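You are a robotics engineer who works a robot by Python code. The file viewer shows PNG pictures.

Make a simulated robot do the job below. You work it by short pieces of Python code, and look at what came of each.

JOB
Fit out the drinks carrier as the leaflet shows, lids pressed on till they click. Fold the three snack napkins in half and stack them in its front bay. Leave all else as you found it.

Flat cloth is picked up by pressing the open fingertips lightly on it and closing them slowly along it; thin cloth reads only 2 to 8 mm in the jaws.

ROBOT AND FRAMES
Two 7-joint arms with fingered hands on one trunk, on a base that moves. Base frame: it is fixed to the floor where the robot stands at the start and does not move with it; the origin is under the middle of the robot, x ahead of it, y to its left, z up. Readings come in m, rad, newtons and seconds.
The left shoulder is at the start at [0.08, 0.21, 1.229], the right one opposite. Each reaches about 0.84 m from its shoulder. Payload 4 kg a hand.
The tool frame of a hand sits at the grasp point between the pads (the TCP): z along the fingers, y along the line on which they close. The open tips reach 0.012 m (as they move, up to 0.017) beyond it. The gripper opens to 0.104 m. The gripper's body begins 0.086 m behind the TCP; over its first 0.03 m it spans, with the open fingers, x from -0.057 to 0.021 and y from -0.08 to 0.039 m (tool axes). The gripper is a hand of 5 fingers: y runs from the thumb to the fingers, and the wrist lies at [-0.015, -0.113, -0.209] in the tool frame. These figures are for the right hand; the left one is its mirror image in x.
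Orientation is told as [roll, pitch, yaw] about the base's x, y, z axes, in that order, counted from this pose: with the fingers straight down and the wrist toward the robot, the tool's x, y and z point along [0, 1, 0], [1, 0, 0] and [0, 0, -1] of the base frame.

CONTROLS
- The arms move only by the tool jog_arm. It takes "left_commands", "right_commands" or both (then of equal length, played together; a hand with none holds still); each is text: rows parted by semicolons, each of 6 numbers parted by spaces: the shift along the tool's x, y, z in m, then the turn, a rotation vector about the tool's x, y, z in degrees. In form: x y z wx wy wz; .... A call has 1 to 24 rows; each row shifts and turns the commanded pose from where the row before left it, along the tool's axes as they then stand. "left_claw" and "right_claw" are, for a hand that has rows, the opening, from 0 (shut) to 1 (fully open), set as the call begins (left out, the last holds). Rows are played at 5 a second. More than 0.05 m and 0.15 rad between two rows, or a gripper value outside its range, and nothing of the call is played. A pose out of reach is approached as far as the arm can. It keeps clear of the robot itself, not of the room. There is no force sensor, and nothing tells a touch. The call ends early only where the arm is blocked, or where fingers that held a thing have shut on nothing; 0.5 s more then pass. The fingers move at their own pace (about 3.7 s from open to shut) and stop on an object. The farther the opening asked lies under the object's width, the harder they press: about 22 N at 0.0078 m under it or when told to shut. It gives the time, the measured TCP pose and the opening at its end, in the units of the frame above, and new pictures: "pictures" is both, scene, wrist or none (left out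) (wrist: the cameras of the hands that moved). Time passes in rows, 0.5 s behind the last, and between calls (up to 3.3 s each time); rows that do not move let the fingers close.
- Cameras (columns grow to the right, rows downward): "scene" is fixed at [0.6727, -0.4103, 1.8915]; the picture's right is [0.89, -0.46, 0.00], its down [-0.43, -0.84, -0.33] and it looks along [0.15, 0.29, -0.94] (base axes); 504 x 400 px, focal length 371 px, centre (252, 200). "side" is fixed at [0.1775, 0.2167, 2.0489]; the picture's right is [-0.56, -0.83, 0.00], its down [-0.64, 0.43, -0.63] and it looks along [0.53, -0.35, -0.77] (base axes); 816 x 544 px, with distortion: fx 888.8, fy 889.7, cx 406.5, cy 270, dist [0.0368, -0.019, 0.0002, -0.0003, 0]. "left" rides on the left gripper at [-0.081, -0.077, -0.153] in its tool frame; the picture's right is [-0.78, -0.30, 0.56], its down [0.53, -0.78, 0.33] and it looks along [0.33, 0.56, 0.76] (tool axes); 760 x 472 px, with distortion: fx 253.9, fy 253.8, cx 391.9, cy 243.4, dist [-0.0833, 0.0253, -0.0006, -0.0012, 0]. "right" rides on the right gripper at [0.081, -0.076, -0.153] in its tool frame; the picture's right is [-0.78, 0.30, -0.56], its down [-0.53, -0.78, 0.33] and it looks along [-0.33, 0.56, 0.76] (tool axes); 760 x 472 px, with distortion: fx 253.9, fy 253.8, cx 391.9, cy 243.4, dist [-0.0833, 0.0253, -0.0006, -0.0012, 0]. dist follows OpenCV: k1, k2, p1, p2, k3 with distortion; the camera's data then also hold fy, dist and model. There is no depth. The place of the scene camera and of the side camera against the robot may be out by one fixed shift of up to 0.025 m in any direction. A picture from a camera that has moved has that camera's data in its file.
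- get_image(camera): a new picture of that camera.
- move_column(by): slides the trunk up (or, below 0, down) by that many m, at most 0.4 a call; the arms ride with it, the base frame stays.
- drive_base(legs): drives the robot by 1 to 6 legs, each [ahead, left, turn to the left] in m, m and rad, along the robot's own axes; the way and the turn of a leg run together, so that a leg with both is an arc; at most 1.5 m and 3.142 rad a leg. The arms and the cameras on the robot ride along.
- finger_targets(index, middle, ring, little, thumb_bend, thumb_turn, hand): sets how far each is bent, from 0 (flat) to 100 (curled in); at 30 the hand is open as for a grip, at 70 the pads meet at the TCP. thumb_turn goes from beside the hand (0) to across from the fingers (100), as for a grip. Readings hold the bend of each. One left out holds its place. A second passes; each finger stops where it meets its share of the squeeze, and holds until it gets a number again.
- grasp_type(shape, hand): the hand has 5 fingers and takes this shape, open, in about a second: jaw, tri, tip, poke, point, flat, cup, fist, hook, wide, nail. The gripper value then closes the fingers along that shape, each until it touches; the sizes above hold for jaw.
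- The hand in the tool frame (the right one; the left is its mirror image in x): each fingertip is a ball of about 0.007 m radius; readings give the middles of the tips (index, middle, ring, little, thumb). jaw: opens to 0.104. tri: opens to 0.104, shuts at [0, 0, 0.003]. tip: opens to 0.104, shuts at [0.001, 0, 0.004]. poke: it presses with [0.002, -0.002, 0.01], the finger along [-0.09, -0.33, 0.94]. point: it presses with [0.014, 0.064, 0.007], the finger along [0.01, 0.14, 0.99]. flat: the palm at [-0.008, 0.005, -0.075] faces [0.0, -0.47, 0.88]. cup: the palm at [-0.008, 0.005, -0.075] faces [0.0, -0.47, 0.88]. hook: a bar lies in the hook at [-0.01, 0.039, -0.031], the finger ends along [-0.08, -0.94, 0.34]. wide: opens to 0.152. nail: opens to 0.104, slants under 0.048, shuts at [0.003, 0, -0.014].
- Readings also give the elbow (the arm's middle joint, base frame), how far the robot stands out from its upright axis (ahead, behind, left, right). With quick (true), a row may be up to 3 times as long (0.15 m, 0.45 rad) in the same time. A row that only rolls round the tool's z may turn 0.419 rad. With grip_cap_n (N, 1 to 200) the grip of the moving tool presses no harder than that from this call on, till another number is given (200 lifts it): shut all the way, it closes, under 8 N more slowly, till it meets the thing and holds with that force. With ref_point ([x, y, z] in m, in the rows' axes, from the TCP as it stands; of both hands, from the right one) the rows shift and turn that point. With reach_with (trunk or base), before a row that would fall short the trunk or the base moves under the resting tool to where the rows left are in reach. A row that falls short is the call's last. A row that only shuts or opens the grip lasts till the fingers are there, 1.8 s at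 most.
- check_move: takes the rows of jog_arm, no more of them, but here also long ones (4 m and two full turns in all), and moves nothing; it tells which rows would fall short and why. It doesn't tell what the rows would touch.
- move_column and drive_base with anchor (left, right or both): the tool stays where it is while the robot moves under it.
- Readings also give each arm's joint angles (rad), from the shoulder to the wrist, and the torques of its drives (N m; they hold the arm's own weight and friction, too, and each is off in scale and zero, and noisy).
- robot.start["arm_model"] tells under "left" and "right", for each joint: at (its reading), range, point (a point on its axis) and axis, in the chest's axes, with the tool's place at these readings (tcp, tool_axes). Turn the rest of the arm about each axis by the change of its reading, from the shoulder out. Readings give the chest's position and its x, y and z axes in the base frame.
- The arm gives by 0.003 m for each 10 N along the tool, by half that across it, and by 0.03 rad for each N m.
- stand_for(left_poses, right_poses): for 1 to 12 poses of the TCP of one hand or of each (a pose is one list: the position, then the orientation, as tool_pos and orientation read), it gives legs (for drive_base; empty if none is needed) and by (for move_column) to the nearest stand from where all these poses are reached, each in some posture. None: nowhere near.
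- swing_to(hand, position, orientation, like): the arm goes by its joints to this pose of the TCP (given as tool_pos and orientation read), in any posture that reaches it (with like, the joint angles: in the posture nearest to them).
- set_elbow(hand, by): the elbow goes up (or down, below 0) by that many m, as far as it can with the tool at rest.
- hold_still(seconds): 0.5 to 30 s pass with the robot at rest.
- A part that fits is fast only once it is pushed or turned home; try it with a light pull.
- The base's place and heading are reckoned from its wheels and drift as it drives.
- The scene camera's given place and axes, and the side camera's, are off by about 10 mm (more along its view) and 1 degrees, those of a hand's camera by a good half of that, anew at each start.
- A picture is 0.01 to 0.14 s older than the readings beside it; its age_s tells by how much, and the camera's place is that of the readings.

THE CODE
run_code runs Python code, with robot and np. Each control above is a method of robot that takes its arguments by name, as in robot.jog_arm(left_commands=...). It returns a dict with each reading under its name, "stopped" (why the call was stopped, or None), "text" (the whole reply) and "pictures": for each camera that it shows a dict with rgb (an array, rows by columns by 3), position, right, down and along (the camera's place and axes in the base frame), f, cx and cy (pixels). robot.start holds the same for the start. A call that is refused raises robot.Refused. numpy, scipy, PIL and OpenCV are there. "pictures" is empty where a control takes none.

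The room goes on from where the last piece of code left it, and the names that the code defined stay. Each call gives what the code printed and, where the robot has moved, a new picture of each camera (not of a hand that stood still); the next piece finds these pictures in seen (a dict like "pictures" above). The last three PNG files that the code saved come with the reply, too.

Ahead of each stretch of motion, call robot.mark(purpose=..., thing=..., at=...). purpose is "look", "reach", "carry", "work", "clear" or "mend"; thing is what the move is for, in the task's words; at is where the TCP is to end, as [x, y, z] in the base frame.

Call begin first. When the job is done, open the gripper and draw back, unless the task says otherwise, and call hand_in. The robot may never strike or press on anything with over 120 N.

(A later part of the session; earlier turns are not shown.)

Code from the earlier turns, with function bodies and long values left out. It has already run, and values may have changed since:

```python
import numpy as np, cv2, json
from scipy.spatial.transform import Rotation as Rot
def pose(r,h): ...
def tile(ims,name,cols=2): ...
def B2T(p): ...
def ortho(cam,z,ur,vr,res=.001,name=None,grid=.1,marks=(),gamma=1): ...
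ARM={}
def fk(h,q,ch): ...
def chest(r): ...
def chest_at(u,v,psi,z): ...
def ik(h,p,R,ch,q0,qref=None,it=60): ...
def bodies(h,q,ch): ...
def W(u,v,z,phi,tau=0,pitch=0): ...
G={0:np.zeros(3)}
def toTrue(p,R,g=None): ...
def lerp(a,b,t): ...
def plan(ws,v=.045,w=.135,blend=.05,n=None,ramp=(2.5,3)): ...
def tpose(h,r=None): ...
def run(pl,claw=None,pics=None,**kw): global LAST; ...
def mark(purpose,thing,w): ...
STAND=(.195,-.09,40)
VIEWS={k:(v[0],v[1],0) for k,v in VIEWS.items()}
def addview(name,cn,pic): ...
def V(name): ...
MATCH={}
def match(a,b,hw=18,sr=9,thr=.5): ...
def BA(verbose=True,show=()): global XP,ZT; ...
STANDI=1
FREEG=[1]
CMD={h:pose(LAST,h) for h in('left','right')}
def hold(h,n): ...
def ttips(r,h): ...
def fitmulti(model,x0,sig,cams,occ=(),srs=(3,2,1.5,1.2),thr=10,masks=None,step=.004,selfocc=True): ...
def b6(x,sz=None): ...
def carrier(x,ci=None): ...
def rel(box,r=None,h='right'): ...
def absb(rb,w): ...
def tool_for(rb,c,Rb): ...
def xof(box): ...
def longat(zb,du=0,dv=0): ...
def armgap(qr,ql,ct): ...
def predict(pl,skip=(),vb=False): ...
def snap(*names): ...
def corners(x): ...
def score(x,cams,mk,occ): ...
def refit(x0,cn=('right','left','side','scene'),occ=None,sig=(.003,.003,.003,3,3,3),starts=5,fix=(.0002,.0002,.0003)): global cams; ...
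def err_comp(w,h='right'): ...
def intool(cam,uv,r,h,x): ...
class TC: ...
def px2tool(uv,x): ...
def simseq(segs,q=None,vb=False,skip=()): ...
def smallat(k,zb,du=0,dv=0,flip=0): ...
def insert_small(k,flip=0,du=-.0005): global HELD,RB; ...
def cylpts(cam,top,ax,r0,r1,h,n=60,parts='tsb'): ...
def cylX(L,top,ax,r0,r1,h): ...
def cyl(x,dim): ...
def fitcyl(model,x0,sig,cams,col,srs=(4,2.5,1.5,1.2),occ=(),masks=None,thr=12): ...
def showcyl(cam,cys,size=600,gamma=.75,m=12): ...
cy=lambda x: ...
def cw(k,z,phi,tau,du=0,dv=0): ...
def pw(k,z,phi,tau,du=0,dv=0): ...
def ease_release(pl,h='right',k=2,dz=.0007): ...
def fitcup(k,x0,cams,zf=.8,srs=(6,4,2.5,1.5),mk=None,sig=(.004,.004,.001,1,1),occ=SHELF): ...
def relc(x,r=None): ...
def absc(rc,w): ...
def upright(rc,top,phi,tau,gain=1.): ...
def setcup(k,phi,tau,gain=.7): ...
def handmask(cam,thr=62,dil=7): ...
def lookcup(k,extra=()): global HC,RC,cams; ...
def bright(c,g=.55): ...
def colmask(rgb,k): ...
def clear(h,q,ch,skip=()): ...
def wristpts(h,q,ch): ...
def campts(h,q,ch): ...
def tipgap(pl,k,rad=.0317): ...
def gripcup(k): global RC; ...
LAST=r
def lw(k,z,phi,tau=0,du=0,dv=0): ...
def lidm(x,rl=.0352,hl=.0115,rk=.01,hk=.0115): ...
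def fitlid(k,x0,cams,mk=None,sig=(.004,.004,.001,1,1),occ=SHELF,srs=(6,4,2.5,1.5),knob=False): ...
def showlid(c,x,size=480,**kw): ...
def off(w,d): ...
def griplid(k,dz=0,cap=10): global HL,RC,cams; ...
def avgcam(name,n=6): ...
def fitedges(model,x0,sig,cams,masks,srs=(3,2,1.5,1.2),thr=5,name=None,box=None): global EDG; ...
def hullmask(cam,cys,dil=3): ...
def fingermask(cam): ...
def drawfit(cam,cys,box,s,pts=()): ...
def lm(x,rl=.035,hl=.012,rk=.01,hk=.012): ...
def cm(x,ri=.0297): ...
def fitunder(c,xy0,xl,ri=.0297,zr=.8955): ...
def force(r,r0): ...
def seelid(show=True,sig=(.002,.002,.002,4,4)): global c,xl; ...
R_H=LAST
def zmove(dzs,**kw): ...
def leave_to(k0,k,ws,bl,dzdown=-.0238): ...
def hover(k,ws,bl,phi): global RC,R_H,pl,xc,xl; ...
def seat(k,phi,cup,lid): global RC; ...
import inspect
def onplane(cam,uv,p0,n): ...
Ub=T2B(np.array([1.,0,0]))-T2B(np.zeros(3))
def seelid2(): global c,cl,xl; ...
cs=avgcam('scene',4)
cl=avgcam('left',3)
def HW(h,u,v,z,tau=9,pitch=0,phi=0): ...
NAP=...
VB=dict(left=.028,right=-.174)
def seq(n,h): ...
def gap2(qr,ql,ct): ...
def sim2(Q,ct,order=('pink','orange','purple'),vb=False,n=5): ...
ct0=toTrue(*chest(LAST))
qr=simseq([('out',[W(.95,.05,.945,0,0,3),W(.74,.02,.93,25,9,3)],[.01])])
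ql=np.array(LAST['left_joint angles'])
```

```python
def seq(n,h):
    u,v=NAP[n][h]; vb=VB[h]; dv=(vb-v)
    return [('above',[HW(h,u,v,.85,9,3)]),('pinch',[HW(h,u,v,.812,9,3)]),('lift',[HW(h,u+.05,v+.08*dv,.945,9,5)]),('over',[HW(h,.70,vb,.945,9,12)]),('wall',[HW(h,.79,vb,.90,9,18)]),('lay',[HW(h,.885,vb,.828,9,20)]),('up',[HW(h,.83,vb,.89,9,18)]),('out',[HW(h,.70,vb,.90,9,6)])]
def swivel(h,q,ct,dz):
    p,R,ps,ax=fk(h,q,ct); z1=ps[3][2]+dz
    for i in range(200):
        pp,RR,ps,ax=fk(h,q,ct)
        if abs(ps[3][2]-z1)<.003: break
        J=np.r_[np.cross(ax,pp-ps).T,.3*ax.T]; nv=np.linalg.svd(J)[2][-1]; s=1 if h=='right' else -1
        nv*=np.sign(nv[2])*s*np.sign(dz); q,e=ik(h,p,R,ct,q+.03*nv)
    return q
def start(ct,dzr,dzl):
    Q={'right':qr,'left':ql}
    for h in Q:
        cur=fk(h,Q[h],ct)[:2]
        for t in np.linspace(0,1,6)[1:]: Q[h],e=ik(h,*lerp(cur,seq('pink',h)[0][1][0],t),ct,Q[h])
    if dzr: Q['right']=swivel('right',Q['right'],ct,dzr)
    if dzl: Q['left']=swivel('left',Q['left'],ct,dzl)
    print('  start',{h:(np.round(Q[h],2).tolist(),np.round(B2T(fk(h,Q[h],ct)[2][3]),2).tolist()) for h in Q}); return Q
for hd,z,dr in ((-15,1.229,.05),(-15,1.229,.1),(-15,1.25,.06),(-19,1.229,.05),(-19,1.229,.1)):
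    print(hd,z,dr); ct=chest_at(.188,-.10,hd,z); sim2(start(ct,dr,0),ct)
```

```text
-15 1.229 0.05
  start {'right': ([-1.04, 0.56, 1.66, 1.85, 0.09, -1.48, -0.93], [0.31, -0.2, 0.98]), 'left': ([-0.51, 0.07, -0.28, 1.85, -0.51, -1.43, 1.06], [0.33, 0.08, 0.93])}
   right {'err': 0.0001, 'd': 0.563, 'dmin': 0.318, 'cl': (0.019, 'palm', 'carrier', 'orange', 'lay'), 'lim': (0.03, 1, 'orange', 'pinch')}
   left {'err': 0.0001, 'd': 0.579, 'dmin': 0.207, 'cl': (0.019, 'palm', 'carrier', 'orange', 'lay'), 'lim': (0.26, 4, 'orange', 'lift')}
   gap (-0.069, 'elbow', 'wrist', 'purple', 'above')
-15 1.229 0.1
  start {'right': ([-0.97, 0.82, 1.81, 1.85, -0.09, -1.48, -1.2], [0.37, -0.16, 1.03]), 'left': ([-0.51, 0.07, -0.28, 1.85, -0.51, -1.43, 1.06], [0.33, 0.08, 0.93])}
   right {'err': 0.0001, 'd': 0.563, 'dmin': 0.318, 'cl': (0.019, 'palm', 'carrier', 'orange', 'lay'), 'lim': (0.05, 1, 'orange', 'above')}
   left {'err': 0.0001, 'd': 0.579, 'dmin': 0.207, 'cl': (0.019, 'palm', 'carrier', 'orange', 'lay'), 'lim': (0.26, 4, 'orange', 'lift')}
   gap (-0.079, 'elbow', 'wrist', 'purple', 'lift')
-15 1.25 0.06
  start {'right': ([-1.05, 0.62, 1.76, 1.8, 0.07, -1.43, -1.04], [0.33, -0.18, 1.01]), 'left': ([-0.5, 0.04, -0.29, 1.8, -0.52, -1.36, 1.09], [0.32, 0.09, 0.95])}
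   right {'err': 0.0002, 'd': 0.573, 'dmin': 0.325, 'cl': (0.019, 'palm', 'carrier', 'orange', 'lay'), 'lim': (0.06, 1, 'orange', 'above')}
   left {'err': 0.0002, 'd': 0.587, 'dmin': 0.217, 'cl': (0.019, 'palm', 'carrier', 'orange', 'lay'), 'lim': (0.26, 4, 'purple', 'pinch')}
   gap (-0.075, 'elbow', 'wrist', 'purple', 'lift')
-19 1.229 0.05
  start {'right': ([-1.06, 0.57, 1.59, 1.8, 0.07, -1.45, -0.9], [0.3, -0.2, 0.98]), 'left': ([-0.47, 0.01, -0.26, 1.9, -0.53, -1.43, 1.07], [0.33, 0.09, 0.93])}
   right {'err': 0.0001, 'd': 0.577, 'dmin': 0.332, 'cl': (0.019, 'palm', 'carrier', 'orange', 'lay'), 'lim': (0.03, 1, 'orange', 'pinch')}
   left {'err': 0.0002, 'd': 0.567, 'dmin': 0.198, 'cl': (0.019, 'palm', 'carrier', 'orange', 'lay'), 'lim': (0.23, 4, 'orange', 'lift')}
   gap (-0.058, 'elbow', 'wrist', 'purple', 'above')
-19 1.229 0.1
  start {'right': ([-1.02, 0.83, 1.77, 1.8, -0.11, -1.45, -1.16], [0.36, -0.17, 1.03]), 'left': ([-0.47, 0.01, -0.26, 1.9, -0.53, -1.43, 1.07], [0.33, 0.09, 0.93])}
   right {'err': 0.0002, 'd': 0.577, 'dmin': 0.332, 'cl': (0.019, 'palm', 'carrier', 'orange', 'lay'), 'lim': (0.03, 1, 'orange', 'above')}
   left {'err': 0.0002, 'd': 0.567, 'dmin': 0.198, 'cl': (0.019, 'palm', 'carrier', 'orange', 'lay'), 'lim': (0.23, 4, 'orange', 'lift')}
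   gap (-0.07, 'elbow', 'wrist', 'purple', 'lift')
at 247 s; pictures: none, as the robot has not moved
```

```python
def swang(h,q,ct):
    ps=fk(h,q,ct)[2]; a=ps[5]-ps[1]; a/=np.linalg.norm(a); e=ps[3]-ps[1]; e-=a*(a@e); d=np.array([0,0,-1.]); d-=a*(a@d); d/=np.linalg.norm(d); o=np.cross(a,d)*(1 if h=='right' else -1)
    return np.degrees(np.arctan2(-(e@o),e@d))   # >0 outward
def toswivel(h,q,ct,ang):
    p,R=fk(h,q,ct)[:2]
    for i in range(300):
        a0=swang(h,q,ct)
        if abs(a0-ang)<.7: break
        pp,RR,ps,ax=fk(h,q,ct); J=np.r_[np.cross(ax,pp-ps).T,.3*ax.T]; nv=np.linalg.svd(J)[2][-1]
        da=swang(h,q+1e-3*nv,ct)-a0; q,e=ik(h,p,R,ct,q+nv*np.clip((ang-a0)/da*1e-3,-.06,.06))
    return q
def start(ct,ar,al):
    Q={'right':qr,'left':ql}
    for h in Q:
        cur=fk(h,Q[h],ct)[:2]
        for t in np.linspace(0,1,6)[1:]: Q[h],e=ik(h,*lerp(cur,seq('pink',h)[0][1][0],t),ct,Q[h])
    a0={h:round(swang(h,Q[h],ct)) for h in Q}
    if ar is not None: Q['right']=toswivel('right',Q['right'],ct,ar)
    if al is not None: Q['left']=toswivel('left',Q['left'],ct,al)
    print('  start',a0,{h:(np.round(Q[h],2).tolist(),np.round(B2T(fk(h,Q[h],ct)[2][3]),2).tolist()) for h in Q}); return Q
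for hd,z,ar in ((-15,1.229,30),(-15,1.229,45),(-15,1.229,60),(-15,1.229,75),(-15,1.26,50)):
    print(hd,z,ar); ct=chest_at(.188,-.10,hd,z); sim2(start(ct,ar,None),ct)
```

```text
-15 1.229 30
  start {'right': -2, 'left': 1} {'right': ([1.49, 0.43, -1.58, 1.85, 0.62, -1.13, -0.02], [0.17, -0.44, 0.96]), 'left': ([-0.51, 0.07, -0.28, 1.85, -0.51, -1.43, 1.06], [0.33, 0.08, 0.93])}
   right {'err': 0.0002, 'd': 0.563, 'dmin': 0.318, 'cl': (-0.02, 'elbow', 'counter', 'pink', 'pinch'), 'lim': (0.29, 1, 'pink', 'pinch')}
   left {'err': 0.0001, 'd': 0.579, 'dmin': 0.207, 'cl': (0.019, 'palm', 'carrier', 'orange', 'lay'), 'lim': (0.26, 4, 'orange', 'lift')}
   gap (0.021, 'cam', 'cam', 'orange', 'lay')
-15 1.229 45
  start {'right': -2, 'left': 1} {'right': ([1.46, 0.63, -1.71, 1.85, 0.68, -1.0, 0.17], [0.17, -0.5, 0.99]), 'left': ([-0.51, 0.07, -0.28, 1.85, -0.51, -1.43, 1.06], [0.33, 0.08, 0.93])}
   right {'err': 0.0001, 'd': 0.563, 'dmin': 0.318, 'cl': (-0.047, 'elbow', 'kettle', 'pink', 'pinch'), 'lim': (0.36, 1, 'pink', 'pinch')}
   left {'err': 0.0001, 'd': 0.579, 'dmin': 0.207, 'cl': (0.019, 'palm', 'carrier', 'orange', 'lay'), 'lim': (0.26, 4, 'orange', 'lift')}
   gap (0.021, 'cam', 'cam', 'orange', 'lay')
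-15 1.229 60
  start {'right': -2, 'left': 1} {'right': ([1.4, 0.84, -1.82, 1.85, 0.72, -0.86, 0.37], [0.17, -0.55, 1.03]), 'left': ([-0.51, 0.07, -0.28, 1.85, -0.51, -1.43, 1.06], [0.33, 0.08, 0.93])}
   right {'err': 0.0001, 'd': 0.563, 'dmin': 0.318, 'cl': (-0.044, 'elbow', 'kettle', 'pink', 'pinch'), 'lim': (0.45, 1, 'pink', 'pinch')}
   left {'err': 0.0001, 'd': 0.579, 'dmin': 0.207, 'cl': (0.019, 'palm', 'carrier', 'orange', 'lay'), 'lim': (0.26, 4, 'orange', 'lift')}
   gap (0.021, 'cam', 'cam', 'orange', 'lay')
-15 1.229 75
  start {'right': -2, 'left': 1} {'right': ([1.32, 1.04, -1.94, 1.85, 0.73, -0.73, 0.59], [0.19, -0.59, 1.08]), 'left': ([-0.51, 0.07, -0.28, 1.85, -0.51, -1.43, 1.06], [0.33, 0.08, 0.93])}
   right {'err': 0.0001, 'd': 0.563, 'dmin': 0.318, 'cl': (-0.027, 'elbow', 'kettle', 'pink', 'pinch'), 'lim': (0.54, 1, 'pink', 'pinch')}
   left {'err': 0.0001, 'd': 0.579, 'dmin': 0.207, 'cl': (0.019, 'palm', 'carrier', 'orange', 'lay'), 'lim': (0.26, 4, 'orange', 'lift')}
   gap (0.021, 'cam', 'cam', 'orange', 'lay')
-15 1.26 50
  start {'right': -1, 'left': 1} {'right': ([1.47, 0.68, -1.82, 1.77, 0.68, -0.87, 0.21], [0.16, -0.51, 1.03]), 'left': ([-0.5, 0.03, -0.29, 1.78, -0.53, -1.33, 1.11], [0.32, 0.09, 0.96])}
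   right {'err': 0.0002, 'd': 0.577, 'dmin': 0.329, 'cl': (-0.044, 'elbow', 'kettle', 'pink', 'above'), 'lim': (0.38, 1, 'pink', 'pinch')}
   left {'err': 0.0001, 'd': 0.591, 'dmin': 0.222, 'cl': (0.019, 'palm', 'carrier', 'orange', 'lay'), 'lim': (0.19, 4, 'purple', 'pinch')}
   gap (0.021, 'cam', 'cam', 'orange', 'lay')
at 247 s; pictures: none, as the robot has not moved
```

```python
def manifold(h,q,ct,n=14,step=.16):
    p,R=fk(h,q,ct)[:2]; out=[q]
    for sg in(1,-1):
        qq=q.copy(); prev=None; L=[]
        for i in range(n*3):
            pp,RR,ps,ax=fk(h,qq,ct); J=np.r_[np.cross(ax,pp-ps).T,.3*ax.T]; nv=np.linalg.svd(J)[2][-1]
            nv*=(np.sign(nv[2])*sg if prev is None else np.sign(nv@prev)); prev=nv; qq,e=ik(h,p,R,ct,qq+nv*step/1.5)
            if i%3==2: L.append(qq)
        out=out+L if sg>0 else L[::-1]+out
    return out
def simone(h,q,ct,order,n=4):
    cur=fk(h,q,ct)[:2]; QS=[]
    for nm in order:
        for lab,ws in seq(nm,h):
            for t in np.linspace(0,1,n+1)[1:]: q,e=ik(h,*lerp(cur,ws[0],t),ct,q); QS.append((q,e,nm,lab))
            cur=ws[0]
    return QS
def evalq(QR,QL,ct):
    cl=min(clear('right',q,ct,('carrier',))+(nm,lab) for q,e,nm,lab in QR); gp=(9,)
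    for (a,e,nm,lab),(b,_,_,_) in zip(QR,QL):
        A=[x for x in bodies('right',a,ct) if x[0] in('elbow','upper','fore')]; B=bodies('left',b,ct)
        gp=min(gp,min((round(float(np.linalg.norm(x[1]-y[1])-x[2]-y[2]),3),x[0],y[0]) for x in A for y in B)+(nm,lab))
    return cl,gp,round(max(e for q,e,_,_ in QR),4)
import time; t0=time.time()
for hd,z in ((-15,1.229),(-15,1.26)):
    ct=chest_at(.19,-.095,hd,z); Q=start(ct,None,None); order=('pink','purple','orange'); QL=simone('left',Q['left'],ct,order)
    for q in manifold('right',Q['right'],ct,n=6):
        print(hd,z,np.round(q[:3],2),round(swang('right',q,ct)),evalq(simone('right',q,ct,order),QL,ct))
print(time.time()-t0)
```

```text
start {'right': -2, 'left': 2} {'right': ([-0.14, 0.07, 0.39, 1.84, 0.42, -1.36, -0.44], [0.22, -0.31, 0.93]), 'left': ([-0.52, 0.08, -0.29, 1.84, -0.52, -1.44, 1.08], [0.33, 0.09, 0.93])}
-15 1.229 [ 1.17  0.12 -1.  ] 7 ((-0.029, 'elbow', 'counter', 'pink', 'lift'), (0.105, 'fore', 'cam', 'purple', 'pinch'), np.float64(0.0001))
-15 1.229 [ 0.96  0.09 -0.77] 4 ((-0.028, 'elbow', 'counter', 'pink', 'lift'), (0.095, 'fore', 'cam', 'purple', 'pinch'), np.float64(0.0001))
-15 1.229 [ 0.74  0.08 -0.53] 3 ((-0.029, 'elbow', 'counter', 'pink', 'lift'), (0.077, 'elbow', 'wrist', 'purple', 'pinch'), np.float64(0.0001))
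-15 1.229 [ 0.52  0.07 -0.3 ] 1 ((-0.023, 'elbow', 'counter', 'pink', 'lift'), (0.051, 'elbow', 'wrist', 'purple', 'pinch'), np.float64(0.0001))
-15 1.229 [ 0.3   0.07 -0.07] 0 ((-0.015, 'elbow', 'counter', 'pink', 'lift'), (0.026, 'elbow', 'wrist', 'purple', 'pinch'), np.float64(0.0001))
-15 1.229 [0.08 0.07 0.16] -1 ((-0.006, 'elbow', 'counter', 'pink', 'lift'), (0.003, 'elbow', 'wrist', 'purple', 'pinch'), np.float64(0.0002))
-15 1.229 [-0.14  0.07  0.39] -2 ((-0.001, 'elbow', 'counter', 'orange', 'pinch'), (-0.02, 'elbow', 'wrist', 'purple', 'pinch'), np.float64(0.0001))
-15 1.229 [-0.36  0.08  0.63] -3 ((0.003, 'elbow', 'counter', 'orange', 'pinch'), (-0.039, 'elbow', 'wrist', 'purple', 'above'), np.float64(0.0002))
-15 1.229 [-0.57  0.1   0.86] -5 ((0.007, 'elbow', 'counter', 'orange', 'pinch'), (-0.055, 'elbow', 'wrist', 'purple', 'above'), np.float64(0.0002))
-15 1.229 [-0.78  0.13  1.1 ] -8 ((0.015, 'elbow', 'counter', 'orange', 'pinch'), (-0.065, 'elbow', 'wrist', 'purple', 'above'), np.float64(0.0002))
-15 1.229 [-0.95  0.21  1.33] -14 ((0.016, 'elbow', 'counter', 'orange', 'pinch'), (-0.07, 'elbow', 'wrist', 'purple', 'above'), np.float64(0.0002))
-15 1.229 [-1.03  0.37  1.52] -25 ((0.02, 'elbow', 'counter', 'orange', 'pinch'), (-0.071, 'elbow', 'wrist', 'purple', 'above'), np.float64(0.0002))
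-15 1.229 [-1.02  0.55  1.65] -39 ((0.021, 'elbow', 'counter', 'orange', 'pinch'), (-0.072, 'elbow', 'wrist', 'purple', 'lift'), np.float64(0.0002))
  start {'right': -1, 'left': 1} {'right': ([-0.15, 0.03, 0.39, 1.77, 0.44, -1.25, -0.47], [0.21, -0.31, 0.96]), 'left': ([-0.51, 0.04, -0.3, 1.77, -0.53, -1.34, 1.13], [0.32, 0.1, 0.96])}
-15 1.26 [ 1.19  0.05 -0.99] 3 ((-0.002, 'elbow', 'kettle', 'purple', 'above'), (0.105, 'fore', 'cam', 'purple', 'pinch'), np.float64(0.0001))
-15 1.26 [ 0.97  0.04 -0.75] 2 ((0.0, 'elbow', 'counter', 'pink', 'lift'), (0.096, 'fore', 'cam', 'purple', 'above'), np.float64(0.0002))
-15 1.26 [ 0.75  0.03 -0.52] 1 ((0.001, 'elbow', 'counter', 'pink', 'lift'), (0.076, 'elbow', 'wrist', 'purple', 'pinch'), np.float64(0.0001))
-15 1.26 [ 0.52  0.03 -0.29] 1 ((0.002, 'elbow', 'counter', 'pink', 'lift'), (0.051, 'elbow', 'wrist', 'purple', 'pinch'), np.float64(0.0001))
-15 1.26 [ 0.3   0.03 -0.07] 0 ((0.006, 'elbow', 'counter', 'pink', 'lift'), (0.026, 'elbow', 'wrist', 'purple', 'pinch'), np.float64(0.0001))
-15 1.26 [0.08 0.03 0.16] 0 ((0.011, 'elbow', 'counter', 'orange', 'pinch'), (0.002, 'elbow', 'wrist', 'purple', 'above'), np.float64(0.0002))
-15 1.26 [-0.15  0.03  0.39] -1 ((0.012, 'elbow', 'counter', 'orange', 'pinch'), (-0.02, 'elbow', 'wrist', 'purple', 'above'), np.float64(0.0002))
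-15 1.26 [-0.37  0.03  0.62] -1 ((0.014, 'elbow', 'counter', 'orange', 'pinch'), (-0.037, 'elbow', 'wrist', 'purple', 'above'), np.float64(0.0001))
-15 1.26 [-0.59  0.04  0.85] -2 ((0.016, 'elbow', 'counter', 'orange', 'pinch'), (-0.047, 'elbow', 'wrist', 'purple', 'above'), np.float64(0.0001))
-15 1.26 [-0.81  0.06  1.09] -4 ((0.02, 'elbow', 'counter', 'orange', 'pinch'), (-0.05, 'elbow', 'wrist', 'purple', 'above'), np.float64(0.0002))
-15 1.26 [-1.01  0.1   1.32] -7 ((0.02, 'elbow', 'counter', 'orange', 'pinch'), (-0.054, 'elbow', 'wrist', 'purple', 'lift'), np.float64(0.0001))
-15 1.26 [-1.12  0.22  1.53] -16 ((0.02, 'elbow', 'counter', 'orange', 'pinch'), (-0.055, 'elbow', 'wrist', 'purple', 'lift'), np.float64(0.0002))
-15 1.26 [-1.1   0.41  1.67] -30 ((0.02, 'elbow', 'counter', 'orange', 'pinch'), (-0.06, 'elbow', 'wrist', 'purple', 'lift'), np.float64(0.0001))
8.417145490646362
at 247 s; pictures: none, as the robot has not moved
```

```python
def goto(Q,ct,tg,n=8,lab=''):
    Q=dict(Q); cur={h:fk(h,Q[h],ct)[:2] for h in tg}; cl={h:(9,) for h in Q}; gp=(9,)
    for t in np.linspace(0,1,n+1)[1:]:
        for h in tg: Q[h],e=ik(h,*lerp(cur[h],tg[h],t),ct,Q[h]); cl[h]=min(cl[h],clear(h,Q[h],ct))
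        gp=min(gp,gap2(Q['right'],Q['left'],ct))
    print('  ',lab,{h:(np.round(Q[h],2).tolist(),np.round(B2T(fk(h,Q[h],ct)[2][3]),2).tolist(),cl[h]) for h in tg},gp); return Q
def turn(Q,a,b,z,p0,p1):
    cl=(9,)
    for t in np.linspace(0,1,9):
        ct=chest_at(*(np.array(p0)*(1-t)+np.array(p1)*t),a+(b-a)*t,z); cl=min([cl]+[clear(h,Q[h],ct)+(h,t) for h in Q])
    print('   turn',cl,{h:np.round(B2T(fk(h,Q[h],ct)[0]),3).tolist() for h in Q}); return ct
def sim2(Q,ct,order=('pink','orange','purple'),vb=False,n=5):
    Q=dict(Q); cur={h:fk(h,Q[h],ct)[:2] for h in Q}; S={h:dict(err=0,d=0,dmin=9,cl=(9,),lim=(9,)) for h in Q}; gp=(9,)
    for nm in order:
        for i in range(8):
            for t in np.linspace(0,1,n+1)[1:]:
                for h in Q:
                    lab,ws=seq(nm,h)[i]; Q[h],e=ik(h,*lerp(cur[h],ws[0],t),ct,Q[h]); ps=fk(h,Q[h],ct)[2]; s=S[h]; d=np.linalg.norm(ps[5]-ps[1])
                    s['err']=max(s['err'],round(e,4)); s['d']=max(s['d'],round(d,3)); s['dmin']=min(s['dmin'],round(d,3)); s['cl']=min(s['cl'],clear(h,Q[h],ct,('carrier',))+(nm,lab))
                    m=np.minimum(Q[h]-ARM[h]['rng'][:,0],ARM[h]['rng'][:,1]-Q[h]); s['lim']=min(s['lim'],(round(float(m.min()),2),int(m.argmin())+1,nm,lab))
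                A=[x for x in bodies('right',Q['right'],ct) if x[0]!='cam']; B=bodies('left',Q['left'],ct)
                gp=min(gp,min((round(float(np.linalg.norm(x[1]-y[1])-x[2]-y[2]),3),x[0],y[0]) for x in A for y in B)+(nm,lab))
            for h in Q:
                cur[h]=seq(nm,h)[i][1][0]
                if vb: print(nm,lab,h,np.round(Q[h],2),'elb',np.round(B2T(fk(h,Q[h],ct)[2][3]),2),clear(h,Q[h],ct))
    for h in Q: print('  ',h,{k:(float(v) if not isinstance(v,tuple) else v) for k,v in S[h].items()})
    print('   gap',gp); return Q
for h1,h2 in ((0,-20),(6,-20),(0,-24)):
    print('S1',h1,'S2',h2)
    qr=simseq([('out',[W(.95,.05,.945,0,0,3),W(.70,-.075,.90,40-h1,9,3)],[.01])])
    Q={'right':qr,'left':ql}; ct=turn(Q,40,h1,1.229,(.2,-.094),(.19,-.094))
    Q=sim2(Q,ct,('pink','orange'))
    ct=turn(Q,h1,h2,1.229,(.19,-.094),(.19,-.094)); Q=sim2(Q,ct,('purple',))
```

```text
S1 0 S2 -20
out 10 err 0.0 d 0.27 q [ 0.11  0.03  0.55  2.08  0.5  -1.59 -0.47] max6 1.59 elb [ 0.39 -0.2   0.93] (0.032, 'cam', 'cab', 0) (0.07, 'upper', 'cam', 3)
   turn (0.031, 'elbow', 'counter', 'right', np.float64(1.0)) {'right': [0.586, -0.402, 0.901], 'left': [0.494, -0.141, 0.878]}
   right {'err': 0.0, 'd': 0.508, 'dmin': 0.268, 'cl': (-0.015, 'elbow', 'counter', 'orange', 'pinch'), 'lim': (0.33, 6, 'pink', 'lift')}
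   left {'err': 0.0, 'd': 0.502, 'dmin': 0.249, 'cl': (0.014, 'elbow', 'cab', 'pink', 'up'), 'lim': (0.41, 4, 'orange', 'lift')}
   gap (0.098, 'wrist', 'cam', 'orange', 'lay')
   turn (0.006, 'elbow', 'counter', 'right', np.float64(1.0)) {'right': [0.642, -0.344, 0.9], 'left': [0.711, -0.154, 0.9]}
   right {'err': 0.0, 'd': 0.578, 'dmin': 0.343, 'cl': (-0.001, 'elbow', 'counter', 'purple', 'above'), 'lim': (0.39, 4, 'purple', 'lay')}
   left {'err': 0.0002, 'd': 0.569, 'dmin': 0.233, 'cl': (0.053, 'elbow', 'cab', 'purple', 'over'), 'lim': (0.35, 4, 'purple', 'over')}
   gap (0.001, 'elbow', 'wrist', 'purple', 'pinch')
S1 6 S2 -20
out 10 err 0.0 d 0.26 q [ 0.07 -0.01  0.54  2.11  0.44 -1.52 -0.34] max6 1.52 elb [ 0.38 -0.21  0.93] (0.032, 'cam', 'cab', 0) (0.069, 'upper', 'cam', 3)
   turn (0.041, 'elbow', 'counter', 'right', np.float64(1.0)) {'right': [0.616, -0.359, 0.901], 'left': [0.498, -0.109, 0.878]}
   right {'err': 0.0, 'd': 0.488, 'dmin': 0.25, 'cl': (-0.015, 'elbow', 'counter', 'orange', 'pinch'), 'lim': (0.29, 6, 'pink', 'lift')}
   left {'err': 0.0, 'd': 0.522, 'dmin': 0.27, 'cl': (0.003, 'elbow', 'cab', 'orange', 'up'), 'lim': (0.45, 6, 'pink', 'lift')}
   gap (0.098, 'wrist', 'cam', 'orange', 'lay')
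   turn (0.002, 'elbow', 'counter', 'right', np.float64(1.0)) {'right': [0.613, -0.389, 0.9], 'left': [0.702, -0.208, 0.9]}
   right {'err': 0.0, 'd': 0.578, 'dmin': 0.332, 'cl': (-0.002, 'elbow', 'counter', 'purple', 'above'), 'lim': (0.39, 4, 'purple', 'lay')}
   left {'err': 0.0001, 'd': 0.569, 'dmin': 0.233, 'cl': (0.053, 'elbow', 'cab', 'purple', 'over'), 'lim': (0.35, 4, 'purple', 'over')}
   gap (-0.003, 'elbow', 'wrist', 'purple', 'pinch')
S1 0 S2 -24
out 10 err 0.0 d 0.27 q [ 0.11  0.03  0.55  2.08  0.5  -1.59 -0.47] max6 1.59 elb [ 0.39 -0.2   0.93] (0.032, 'cam', 'cab', 0) (0.07, 'upper', 'cam', 3)
   turn (0.031, 'elbow', 'counter', 'right', np.float64(1.0)) {'right': [0.586, -0.402, 0.901], 'left': [0.494, -0.141, 0.878]}
   right {'err': 0.0, 'd': 0.508, 'dmin': 0.268, 'cl': (-0.015, 'elbow', 'counter', 'orange', 'pinch'), 'lim': (0.33, 6, 'pink', 'lift')}
   left {'err': 0.0, 'd': 0.502, 'dmin': 0.249, 'cl': (0.014, 'elbow', 'cab', 'pink', 'up'), 'lim': (0.41, 4, 'orange', 'lift')}
   gap (0.098, 'wrist', 'cam', 'orange', 'lay')
   turn (0.001, 'elbow', 'counter', 'right', np.float64(1.0)) {'right': [0.623, -0.375, 0.9], 'left': [0.706, -0.19, 0.9]}
   right {'err': 0.0001, 'd': 0.592, 'dmin': 0.349, 'cl': (-0.009, 'elbow', 'counter', 'purple', 'above'), 'lim': (0.19, 4, 'purple', 'lay')}
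   left {'err': 0.0001, 'd': 0.557, 'dmin': 0.223, 'cl': (0.059, 'elbow', 'cab', 'purple', 'over'), 'lim': (0.32, 4, 'purple', 'over')}
   gap (0.013, 'elbow', 'wrist', 'purple', 'above')
at 247 s; pictures: none, as the robot has not moved
```

```python
def simpath2(Q,ct,steps,vb=True,n=6):
    Q=dict(Q)
    for lab,tg in steps:
        cur={h:fk(h,Q[h],ct)[:2] for h in tg}; cl={h:(9,) for h in Q}; gp=(9,); er=0
        for t in np.linspace(0,1,n+1)[1:]:
            for h in tg: Q[h],e=ik(h,*lerp(cur[h],tg[h],t),ct,Q[h]); cl[h]=min(cl[h],clear(h,Q[h],ct,('carrier',))); er=max(er,e)
            A=[x for x in bodies('right',Q['right'],ct) if x[0]!='cam']; B=bodies('left',Q['left'],ct)
            gp=min(gp,min((round(float(np.linalg.norm(x[1]-y[1])-x[2]-y[2]),3),x[0],y[0]) for x in A for y in B))
        if vb:
            s=f'{lab:6s} e{er:.3f} '
            for h in ('right','left'):
                ps=fk(h,Q[h],ct)[2]; s+=f"| {h[0]} q{np.round(Q[h][:4],2)} d{np.linalg.norm(ps[5]-ps[1]):.3f} elb{np.round(B2T(ps[3]),2)} {cl[h]} "
            print(s,gp)
    return Q
def steps(nm): return [(seq(nm,'right')[i][0],{h:seq(nm,h)[i][1][0] for h in('right','left')}) for i in range(8)]
def both(u,vl,z,tau=9,pitch=3,sep=.202): return {'left':HW('left',u,vl,z,tau,pitch),'right':HW('right',u,vl-sep,z,tau,pitch)}
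h1,z1,h2,z2=-3,1.30,-21,1.24
qr=simseq([('out',[W(.95,.05,.945,0,0,3),W(.70,-.075,.90,40-h1,9,3)],[.01])])
Q={'right':qr,'left':ql}; ct=turn(Q,40,h1,1.229,(.2,-.094),(.19,-.094)); ct=chest_at(.19,-.094,h1,z1)
Q=simpath2(Q,ct,steps('pink')+steps('orange'))
ct=turn(Q,h1,h2,z1,(.19,-.094),(.19,-.094)); 
Q=simpath2(Q,ct,[('mid',both(.66,-.36,.92))]); ct=chest_at(.19,-.094,h2,z2); st=steps('purple')
Q=simpath2(Q,ct,st[:2]+[('lift',both(.66,-.45,.945,9,5)),('mid',both(.72,-.2,.945,9,8)),('over',both(.72,.028,.945,9,12))]+st[4:])
```

```text
out 10 err 0.0 d 0.275 q [ 0.13  0.06  0.56  2.06  0.52 -1.62 -0.53] max6 1.62 elb [ 0.39 -0.19  0.93] (0.032, 'cam', 'cab', 0) (0.07, 'upper', 'cam', 3)
   turn (0.026, 'elbow', 'counter', 'right', np.float64(1.0)) {'right': [0.569, -0.422, 0.901], 'left': [0.492, -0.157, 0.878]}
above  e0.000 | r q[ 0.05 -0.13  0.47  1.76] d0.351 elb[ 0.21 -0.29  1.01] (0.063, 'elbow', 'counter') | l q[-0.62  0.15 -0.36  1.52] d0.408 elb[0.31 0.1  1.  ] (0.049, 'elbow', 'cab')  (0.109, 'upper', 'cam')
pinch  e0.000 | r q[ 0.05 -0.14  0.46  1.64] d0.379 elb[ 0.2  -0.29  1.01] (0.067, 'palm', 'table') | l q[-0.62  0.14 -0.36  1.4 ] d0.433 elb[0.31 0.1  1.  ] (0.049, 'elbow', 'cab')  (0.113, 'wrist', 'cam')
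lift   e0.000 | r q[0.02 0.08 0.43 1.91] d0.315 elb[ 0.27 -0.3   1.  ] (0.06, 'elbow', 'counter') | l q[-0.55  0.29 -0.3   1.68] d0.370 elb[0.34 0.08 1.01] (0.048, 'elbow', 'cab')  (0.11, 'wrist', 'cam')
over   e0.000 | r q[-0.41  0.14  0.06  1.78] d0.348 elb[ 0.28 -0.3   1.  ] (0.056, 'elbow', 'counter') | l q[-0.11  0.03  0.01  1.89] d0.320 elb[0.27 0.11 1.  ] (0.044, 'elbow', 'cab')  (0.104, 'wrist', 'cam')
wall   e0.000 | r q[-0.37  0.31  0.08  1.37] d0.440 elb[ 0.33 -0.28  1.01] (0.078, 'elbow', 'counter') | l q[-0.09  0.2   0.02  1.49] d0.414 elb[0.32 0.1  1.  ] (0.037, 'elbow', 'cab')  (0.1, 'wrist', 'cam')
lay    e0.000 | r q[-0.31  0.63  0.13  0.65] d0.556 elb[ 0.42 -0.26  1.05] (0.069, 'palm', 'table') | l q[-0.06  0.51  0.02  0.84] d0.532 elb[0.41 0.1  1.03] (0.022, 'elbow', 'cab')  (0.099, 'wrist', 'cam')
up     e0.000 | r q[-0.34  0.43  0.08  1.17] d0.478 elb[ 0.36 -0.28  1.02] (0.08, 'palm', 'table') | l q[-0.08  0.33  0.02  1.31] d0.452 elb[0.36 0.1  1.01] (0.022, 'elbow', 'cab')  (0.099, 'wrist', 'cam')
out    e0.000 | r q[-0.39  0.16  0.06  1.64] d0.379 elb[ 0.29 -0.3   1.  ] (0.077, 'elbow', 'counter') | l q[-0.09  0.06  0.01  1.76] d0.353 elb[0.28 0.11 1.  ] (0.027, 'elbow', 'cab')  (0.101, 'wrist', 'cam')
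above  e0.000 | r q[-0.55 -0.13 -0.1   1.77] d0.348 elb[ 0.21 -0.34  1.01] (0.045, 'elbow', 'counter') | l q[-0.03 -0.36  0.11  1.93] d0.309 elb[0.16 0.12 1.03] (0.022, 'wrist', 'cab')  (0.108, 'wrist', 'cam')
pinch  e0.000 | r q[-0.55 -0.14 -0.1   1.65] d0.377 elb[ 0.21 -0.34  1.01] (0.045, 'elbow', 'counter') | l q[-0.04 -0.36  0.11  1.81] d0.340 elb[0.16 0.12 1.03] (0.022, 'wrist', 'cab')  (0.113, 'wrist', 'cam')
lift   e0.000 | r q[-0.52  0.09 -0.05  1.89] d0.319 elb[ 0.27 -0.31  1.  ] (0.045, 'elbow', 'counter') | l q[-0.03 -0.1   0.12  2.06] d0.274 elb[0.24 0.11 1.  ] (0.023, 'wrist', 'cab')  (0.11, 'wrist', 'cam')
over   e0.000 | r q[-0.4   0.14  0.04  1.78] d0.348 elb[ 0.28 -0.3   1.  ] (0.067, 'elbow', 'counter') | l q[-0.12  0.03  0.02  1.89] d0.320 elb[0.27 0.11 1.  ] (0.036, 'fore', 'cab')  (0.104, 'wrist', 'cam')
wall   e0.000 | r q[-0.36  0.31  0.06  1.37] d0.440 elb[ 0.33 -0.29  1.01] (0.078, 'elbow', 'counter') | l q[-0.1   0.2   0.03  1.49] d0.414 elb[0.32 0.1  1.  ] (0.038, 'elbow', 'cab')  (0.1, 'wrist', 'cam')
lay    e0.000 | r q[-0.31  0.63  0.11  0.65] d0.556 elb[ 0.42 -0.27  1.05] (0.069, 'palm', 'table') | l q[-0.07  0.51  0.03  0.84] d0.532 elb[0.41 0.1  1.03] (0.023, 'elbow', 'cab')  (0.099, 'wrist', 'cam')
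up     e0.000 | r q[-0.33  0.43  0.06  1.17] d0.478 elb[ 0.37 -0.28  1.02] (0.08, 'palm', 'table') | l q[-0.09  0.33  0.04  1.31] d0.452 elb[0.36 0.1  1.01] (0.022, 'elbow', 'cab')  (0.099, 'wrist', 'cam')
out    e0.000 | r q[-0.37  0.16  0.04  1.64] d0.379 elb[ 0.29 -0.3   1.  ] (0.077, 'elbow', 'counter') | l q[-0.1   0.06  0.02  1.76] d0.353 elb[0.28 0.11 1.  ] (0.028, 'elbow', 'cab')  (0.101, 'wrist', 'cam')
   turn (0.048, 'elbow', 'counter', 'right', np.float64(0.875)) {'right': [0.65, -0.328, 0.9], 'left': [0.713, -0.136, 0.9]}
mid    e0.000 | r q[0.19 0.63 0.24 1.13] d0.485 elb[ 0.33 -0.4   1.05] (0.047, 'elbow', 'counter') | l q[-0.6   0.57 -0.22  1.22] d0.468 elb[ 0.43 -0.04  1.04] (0.059, 'elbow', 'cab')  (0.092, 'fore', 'cam')
above  e0.000 | r q[0.5  0.77 0.3  0.87] d0.527 elb[ 0.32 -0.47  1.01] (0.061, 'elbow', 'counter') | l q[-0.89  0.9  -0.26  0.64] d0.557 elb[ 0.42 -0.14  1.04] (0.105, 'palm', 'table')  (0.015, 'elbow', 'wrist')
pinch  e0.000 | r q[0.51 0.76 0.3  0.76] d0.542 elb[ 0.32 -0.46  1.01] (0.067, 'elbow', 'counter') | l q[-0.9   0.91 -0.27  0.51] d0.571 elb[ 0.41 -0.14  1.04] (0.067, 'palm', 'table')  (0.015, 'elbow', 'wrist')
lift   e0.000 | r q[0.36 0.91 0.26 0.94] d0.516 elb[ 0.36 -0.47  1.04] (0.073, 'elbow', 'counter') | l q[-0.73  0.93 -0.24  0.91] d0.521 elb[ 0.45 -0.13  1.05] (0.089, 'palm', 'table')  (0.023, 'elbow', 'wrist')
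mid    e0.000 | r q[-0.16  0.58  0.16  1.46] d0.421 elb[ 0.34 -0.35  0.98] (0.071, 'elbow', 'counter') | l q[-0.28  0.36 -0.15  1.78] d0.345 elb[0.41 0.02 0.95] (0.084, 'upper', 'cab')  (0.081, 'fore', 'cam')
over   e0.000 | r q[-0.61  0.51 -0.03  1.53] d0.405 elb[ 0.32 -0.29  0.97] (0.062, 'elbow', 'counter') | l q[0.18 0.01 0.19 2.14] d0.253 elb[0.33 0.07 0.94] (0.056, 'elbow', 'cab')  (0.104, 'wrist', 'cam')
wall   e0.000 | r q[-0.59  0.58 -0.03  1.19] d0.474 elb[ 0.34 -0.29  0.98] (0.083, 'elbow', 'counter') | l q[0.18 0.06 0.18 1.85] d0.329 elb[0.34 0.07 0.94] (0.06, 'elbow', 'cab')  (0.1, 'wrist', 'cam')
lay    e0.000 | r q[-0.57  0.95 -0.    0.32] d0.586 elb[ 0.42 -0.27  1.05] (0.069, 'palm', 'table') | l q[0.21 0.29 0.19 1.33] d0.447 elb[0.41 0.06 0.95] (0.058, 'elbow', 'cab')  (0.099, 'wrist', 'cam')
up     e0.000 | r q[-0.58  0.71 -0.01  0.96] d0.514 elb[ 0.37 -0.28  1.  ] (0.08, 'palm', 'table') | l q[0.19 0.18 0.19 1.69] d0.368 elb[0.38 0.06 0.94] (0.059, 'elbow', 'cab')  (0.099, 'wrist', 'cam')
out    e0.000 | r q[-0.62  0.46 -0.02  1.49] d0.414 elb[ 0.3  -0.29  0.96] (0.068, 'elbow', 'counter') | l q[ 0.18 -0.06  0.19  2.08] d0.268 elb[0.3  0.08 0.94] (0.058, 'elbow', 'cab')  (0.101, 'wrist', 'cam')
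at 247 s; pictures: none, as the robot has not moved
```

```python
r=zmove(np.array([.2,.6,.9,1])*-.0228); print('down F',np.round(force(r,R_H),1))
c0=CMD['right']; rows=[]
for f,dz in zip([.3,.7,1,1],[.001,.002,.006,.014]):
    rows.append((c0[0]-Ub*.0015*f+[0,0,dz],c0[1]@Rot.from_euler('x',-3*f,degrees=True).as_matrix()))
wout=W(.70,-.075,.965,46,9,3)
mark('clear','red lid',wout)
r=run({'right':rows},claw={'right':.27}); print(r['right_fingertips'])
assert not r['stopped'] and r['right_grip_width']>.024
r=robot.move_column(by=.07); LAST=r; print(r['stopped'],r['chest position'])
def resync(r):
    for h in('right','left'):
        p,R=pose(r,h); print(h,'moved',np.round(p-CMD[h][0],4),np.round(np.degrees(Rot.from_matrix(R@CMD[h][1].T).as_rotvec()),2))
resync(r)
print(r['text'][:200])
```

```text
right t 247.9 uvz [0.9619 0.0497 0.913 ] err mm [0.3 0.9 4.2] deg [-0.15 -0.12 -0.22] grip 0.0158 q [ 0.05  0.87  0.33  1.   -0.5  -1.17  0.39] elb [ 0.57 -0.06  1.02] chest z 1.2289
down F [ 1.9  0.1 -3.9]
right t 249.2 uvz [0.9604 0.0497 0.9253] err mm [0.3 0.9 2.5] deg [ 0.13 -0.04 -0.15] grip 0.0293 q [ 0.04  0.84  0.32  1.07 -0.51 -1.17  0.39] elb [ 0.56 -0.06  1.01] chest z 1.2288
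[[0.0088, 0.0214, 0.0046], [-0.0078, 0.0214, 0.0048], [-0.0248, -0.0082, -0.0579], [-0.0362, -0.008, -0.0641], [-0.0002, -0.0221, 0.0037]]
None [0.2214, 0.0065, 1.2988]
right moved [-0.0002  0.0014  0.0713] [ 0.14  0.02 -0.15]
left moved [-0.0014  0.0005  0.069 ] [-0.05  0.1   0.08]
time_s: 250.6
left_tool_pos: [0.3898, 0.2578, 0.944]
left_orientation: [0.0, 0.002, 0.438]
left_grip_width: 0.1036
left_shape: jaw
left_bend: [30.0, 30.0, 30.0, 30.0, 30.0, 97.0]
left_fingertips: [[-0
at 251 s; pictures: scene, right, left, side
```

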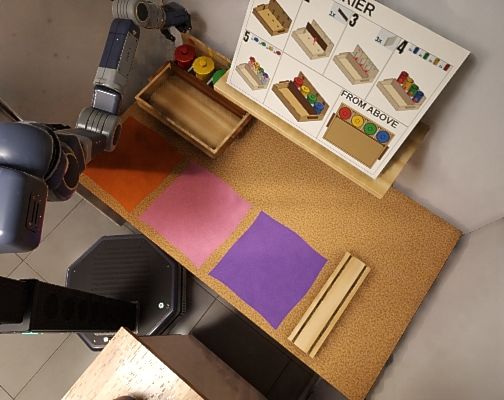

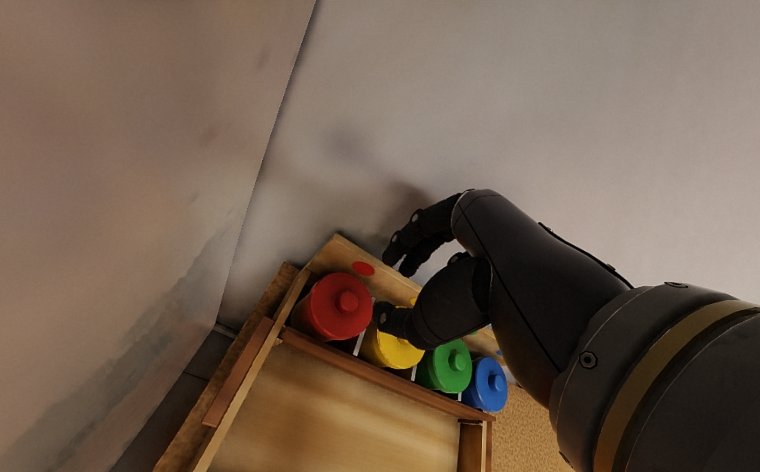

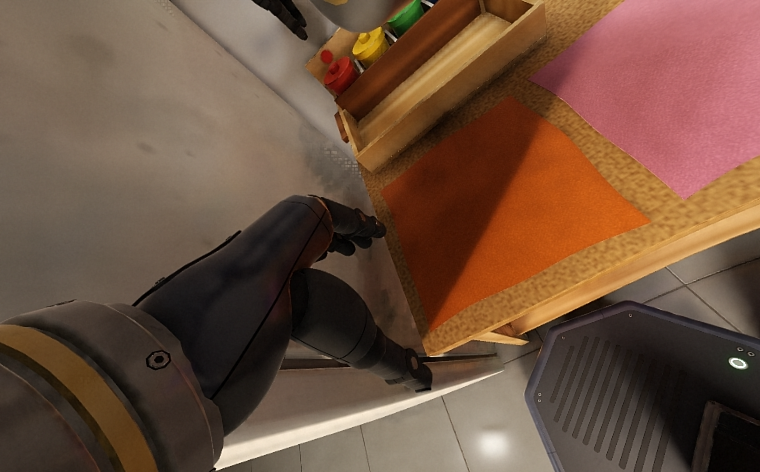

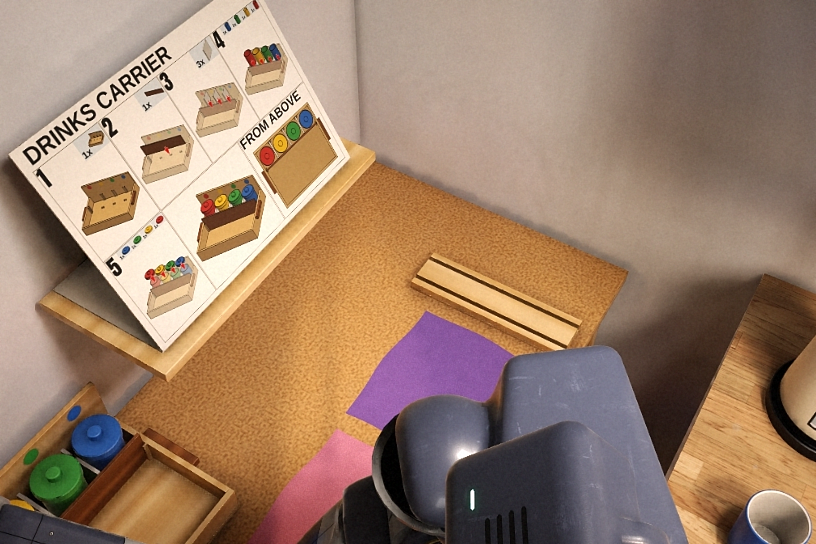

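```python
for h in CMD: CMD[h]=(CMD[h][0]+[0,0,.07],CMD[h][1])
wout=W(.696,-.03,.915,46,9,3)
pl=plan({'right':[W(.86,.01,.975,12,3,4),wout]},v=.04,blend=[.06]); predict(pl)
mark('clear','red lid',wout)
r=run(pl,claw={'right':.45}); assert not r['stopped']
Q={h:np.array(r[h+'_joint angles']) for h in('right','left')}; turn(Q,40,-6,1.299,(.202,-.0947),(.188,-.097))
mark('reach','pink napkin',HW('right',.583,-.405,.815,9,3))
r=robot.drive_base(legs=[[-.0125,.0065,np.radians(-12)],[0,0,np.radians(-33.8)]]); LAST=r
print(r['stopped'],r['robot x, y, heading'],r['chest position'],{h:np.round(tpose(h,r)[0],4) for h in('right','left')})
```

```text
right rows 10 ikerr 0.0 d 0.311 q [ 0.03 -0.03  0.46  1.92  0.5  -1.36 -0.5 ] elb [ 0.37 -0.21  1.  ] clear (0.039, 'cam', 'cab', 0)
arms gap (0.068, 'upper', 'cam', 2)
right t 253.0 uvz [ 0.6968 -0.0284  0.9169] err mm [0.8 1.6 1.9] deg [-0.04  0.02 -0.25] grip 0.0464 q [ 0.05 -0.03  0.43  1.93  0.49 -1.37 -0.49] elb [ 0.37 -0.21  1.  ] chest z 1.2988
   turn (0.058, 'elbow', 'counter', 'right', np.float64(1.0)) {'right': [0.58, -0.409, 0.919], 'left': [0.486, -0.175, 0.946]}
None [0.2057, -0.0033, 0.32] [0.2091, -0.0034, 1.2988] {'right': array([ 0.5731, -0.4096,  0.9169]), 'left': array([ 0.4829, -0.1752,  0.945 ])}
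at 256 s; pictures: scene, right, left, side
```

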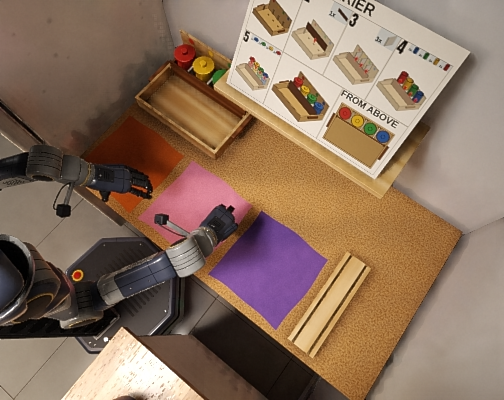

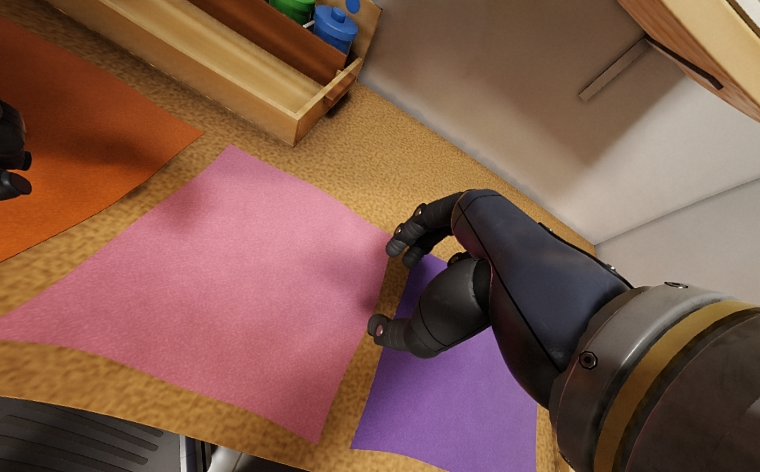

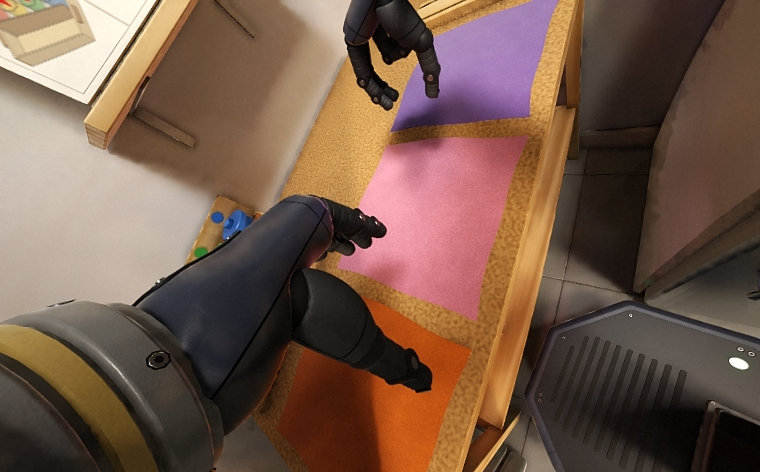

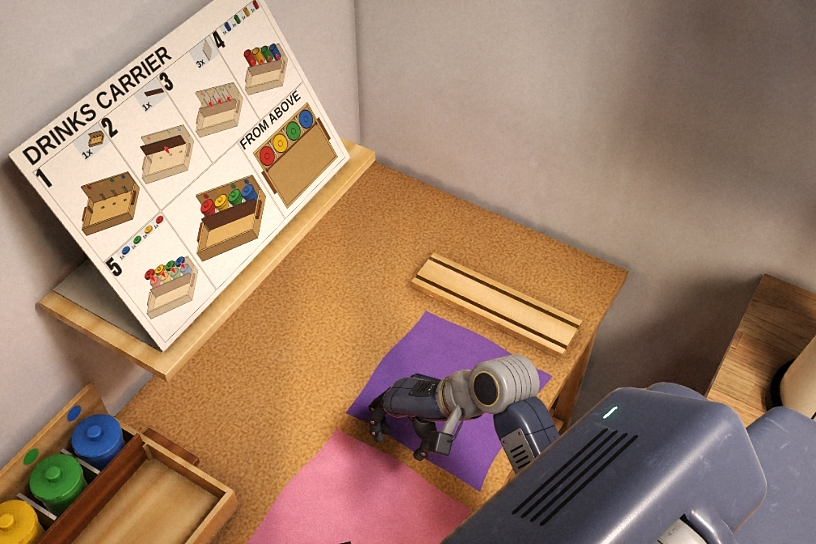

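```python
STANDI=2; G[2]=G[1].copy(); FREEG[:]=[1,2]
pr=robot.get_image(camera='right')['pictures']['right']; pl_=robot.get_image(camera='left')['pictures']['left']
addview('r20','right',pr); addview('l20','left',pl_)
def corner(cam,X,sr=7):
    uv=cam.proj(X)[0]; return uv
ims=[]
for n in('r20','l20'):
    ims.append(ortho(V(n),.801,(.42,1.0),(-.75,.15),res=.001,marks=[B2T(XP[k])[:2] for k in XP if k[:2] in('pu','pi','or')]))
tile(ims,'c.png',cols=2)
for a,b in(('side','r20'),('scene1','r20'),('side','l20'),('scene1','l20'),('r20','l20'),('r1','r20'),('l1','r20'),('l2','r20')): match(a,b)
```

```text
side r20 44 mean d [-0.7 -4.9] sd [1.  0.7]
scene1 r20 39 mean d [-0.5 -3.6] sd [2.4 0.9]
side l20 28 mean d [-1.9 -3.3] sd [0.5 0.6]
scene1 l20 27 mean d [-2.  -3.2] sd [1.1 0.4]
r20 l20 120 mean d [-1.1  0.7] sd [0.4 0.5]
r1 r20 17 mean d [-4.2 -5.1] sd [1.  0.4]
l1 r20 18 mean d [ 0.9 -2.9] sd [0.7 0.4]
l2 r20 16 mean d [ 1.1 -3. ] sd [0.7 0.5]
at 256 s; pictures: c.png
```

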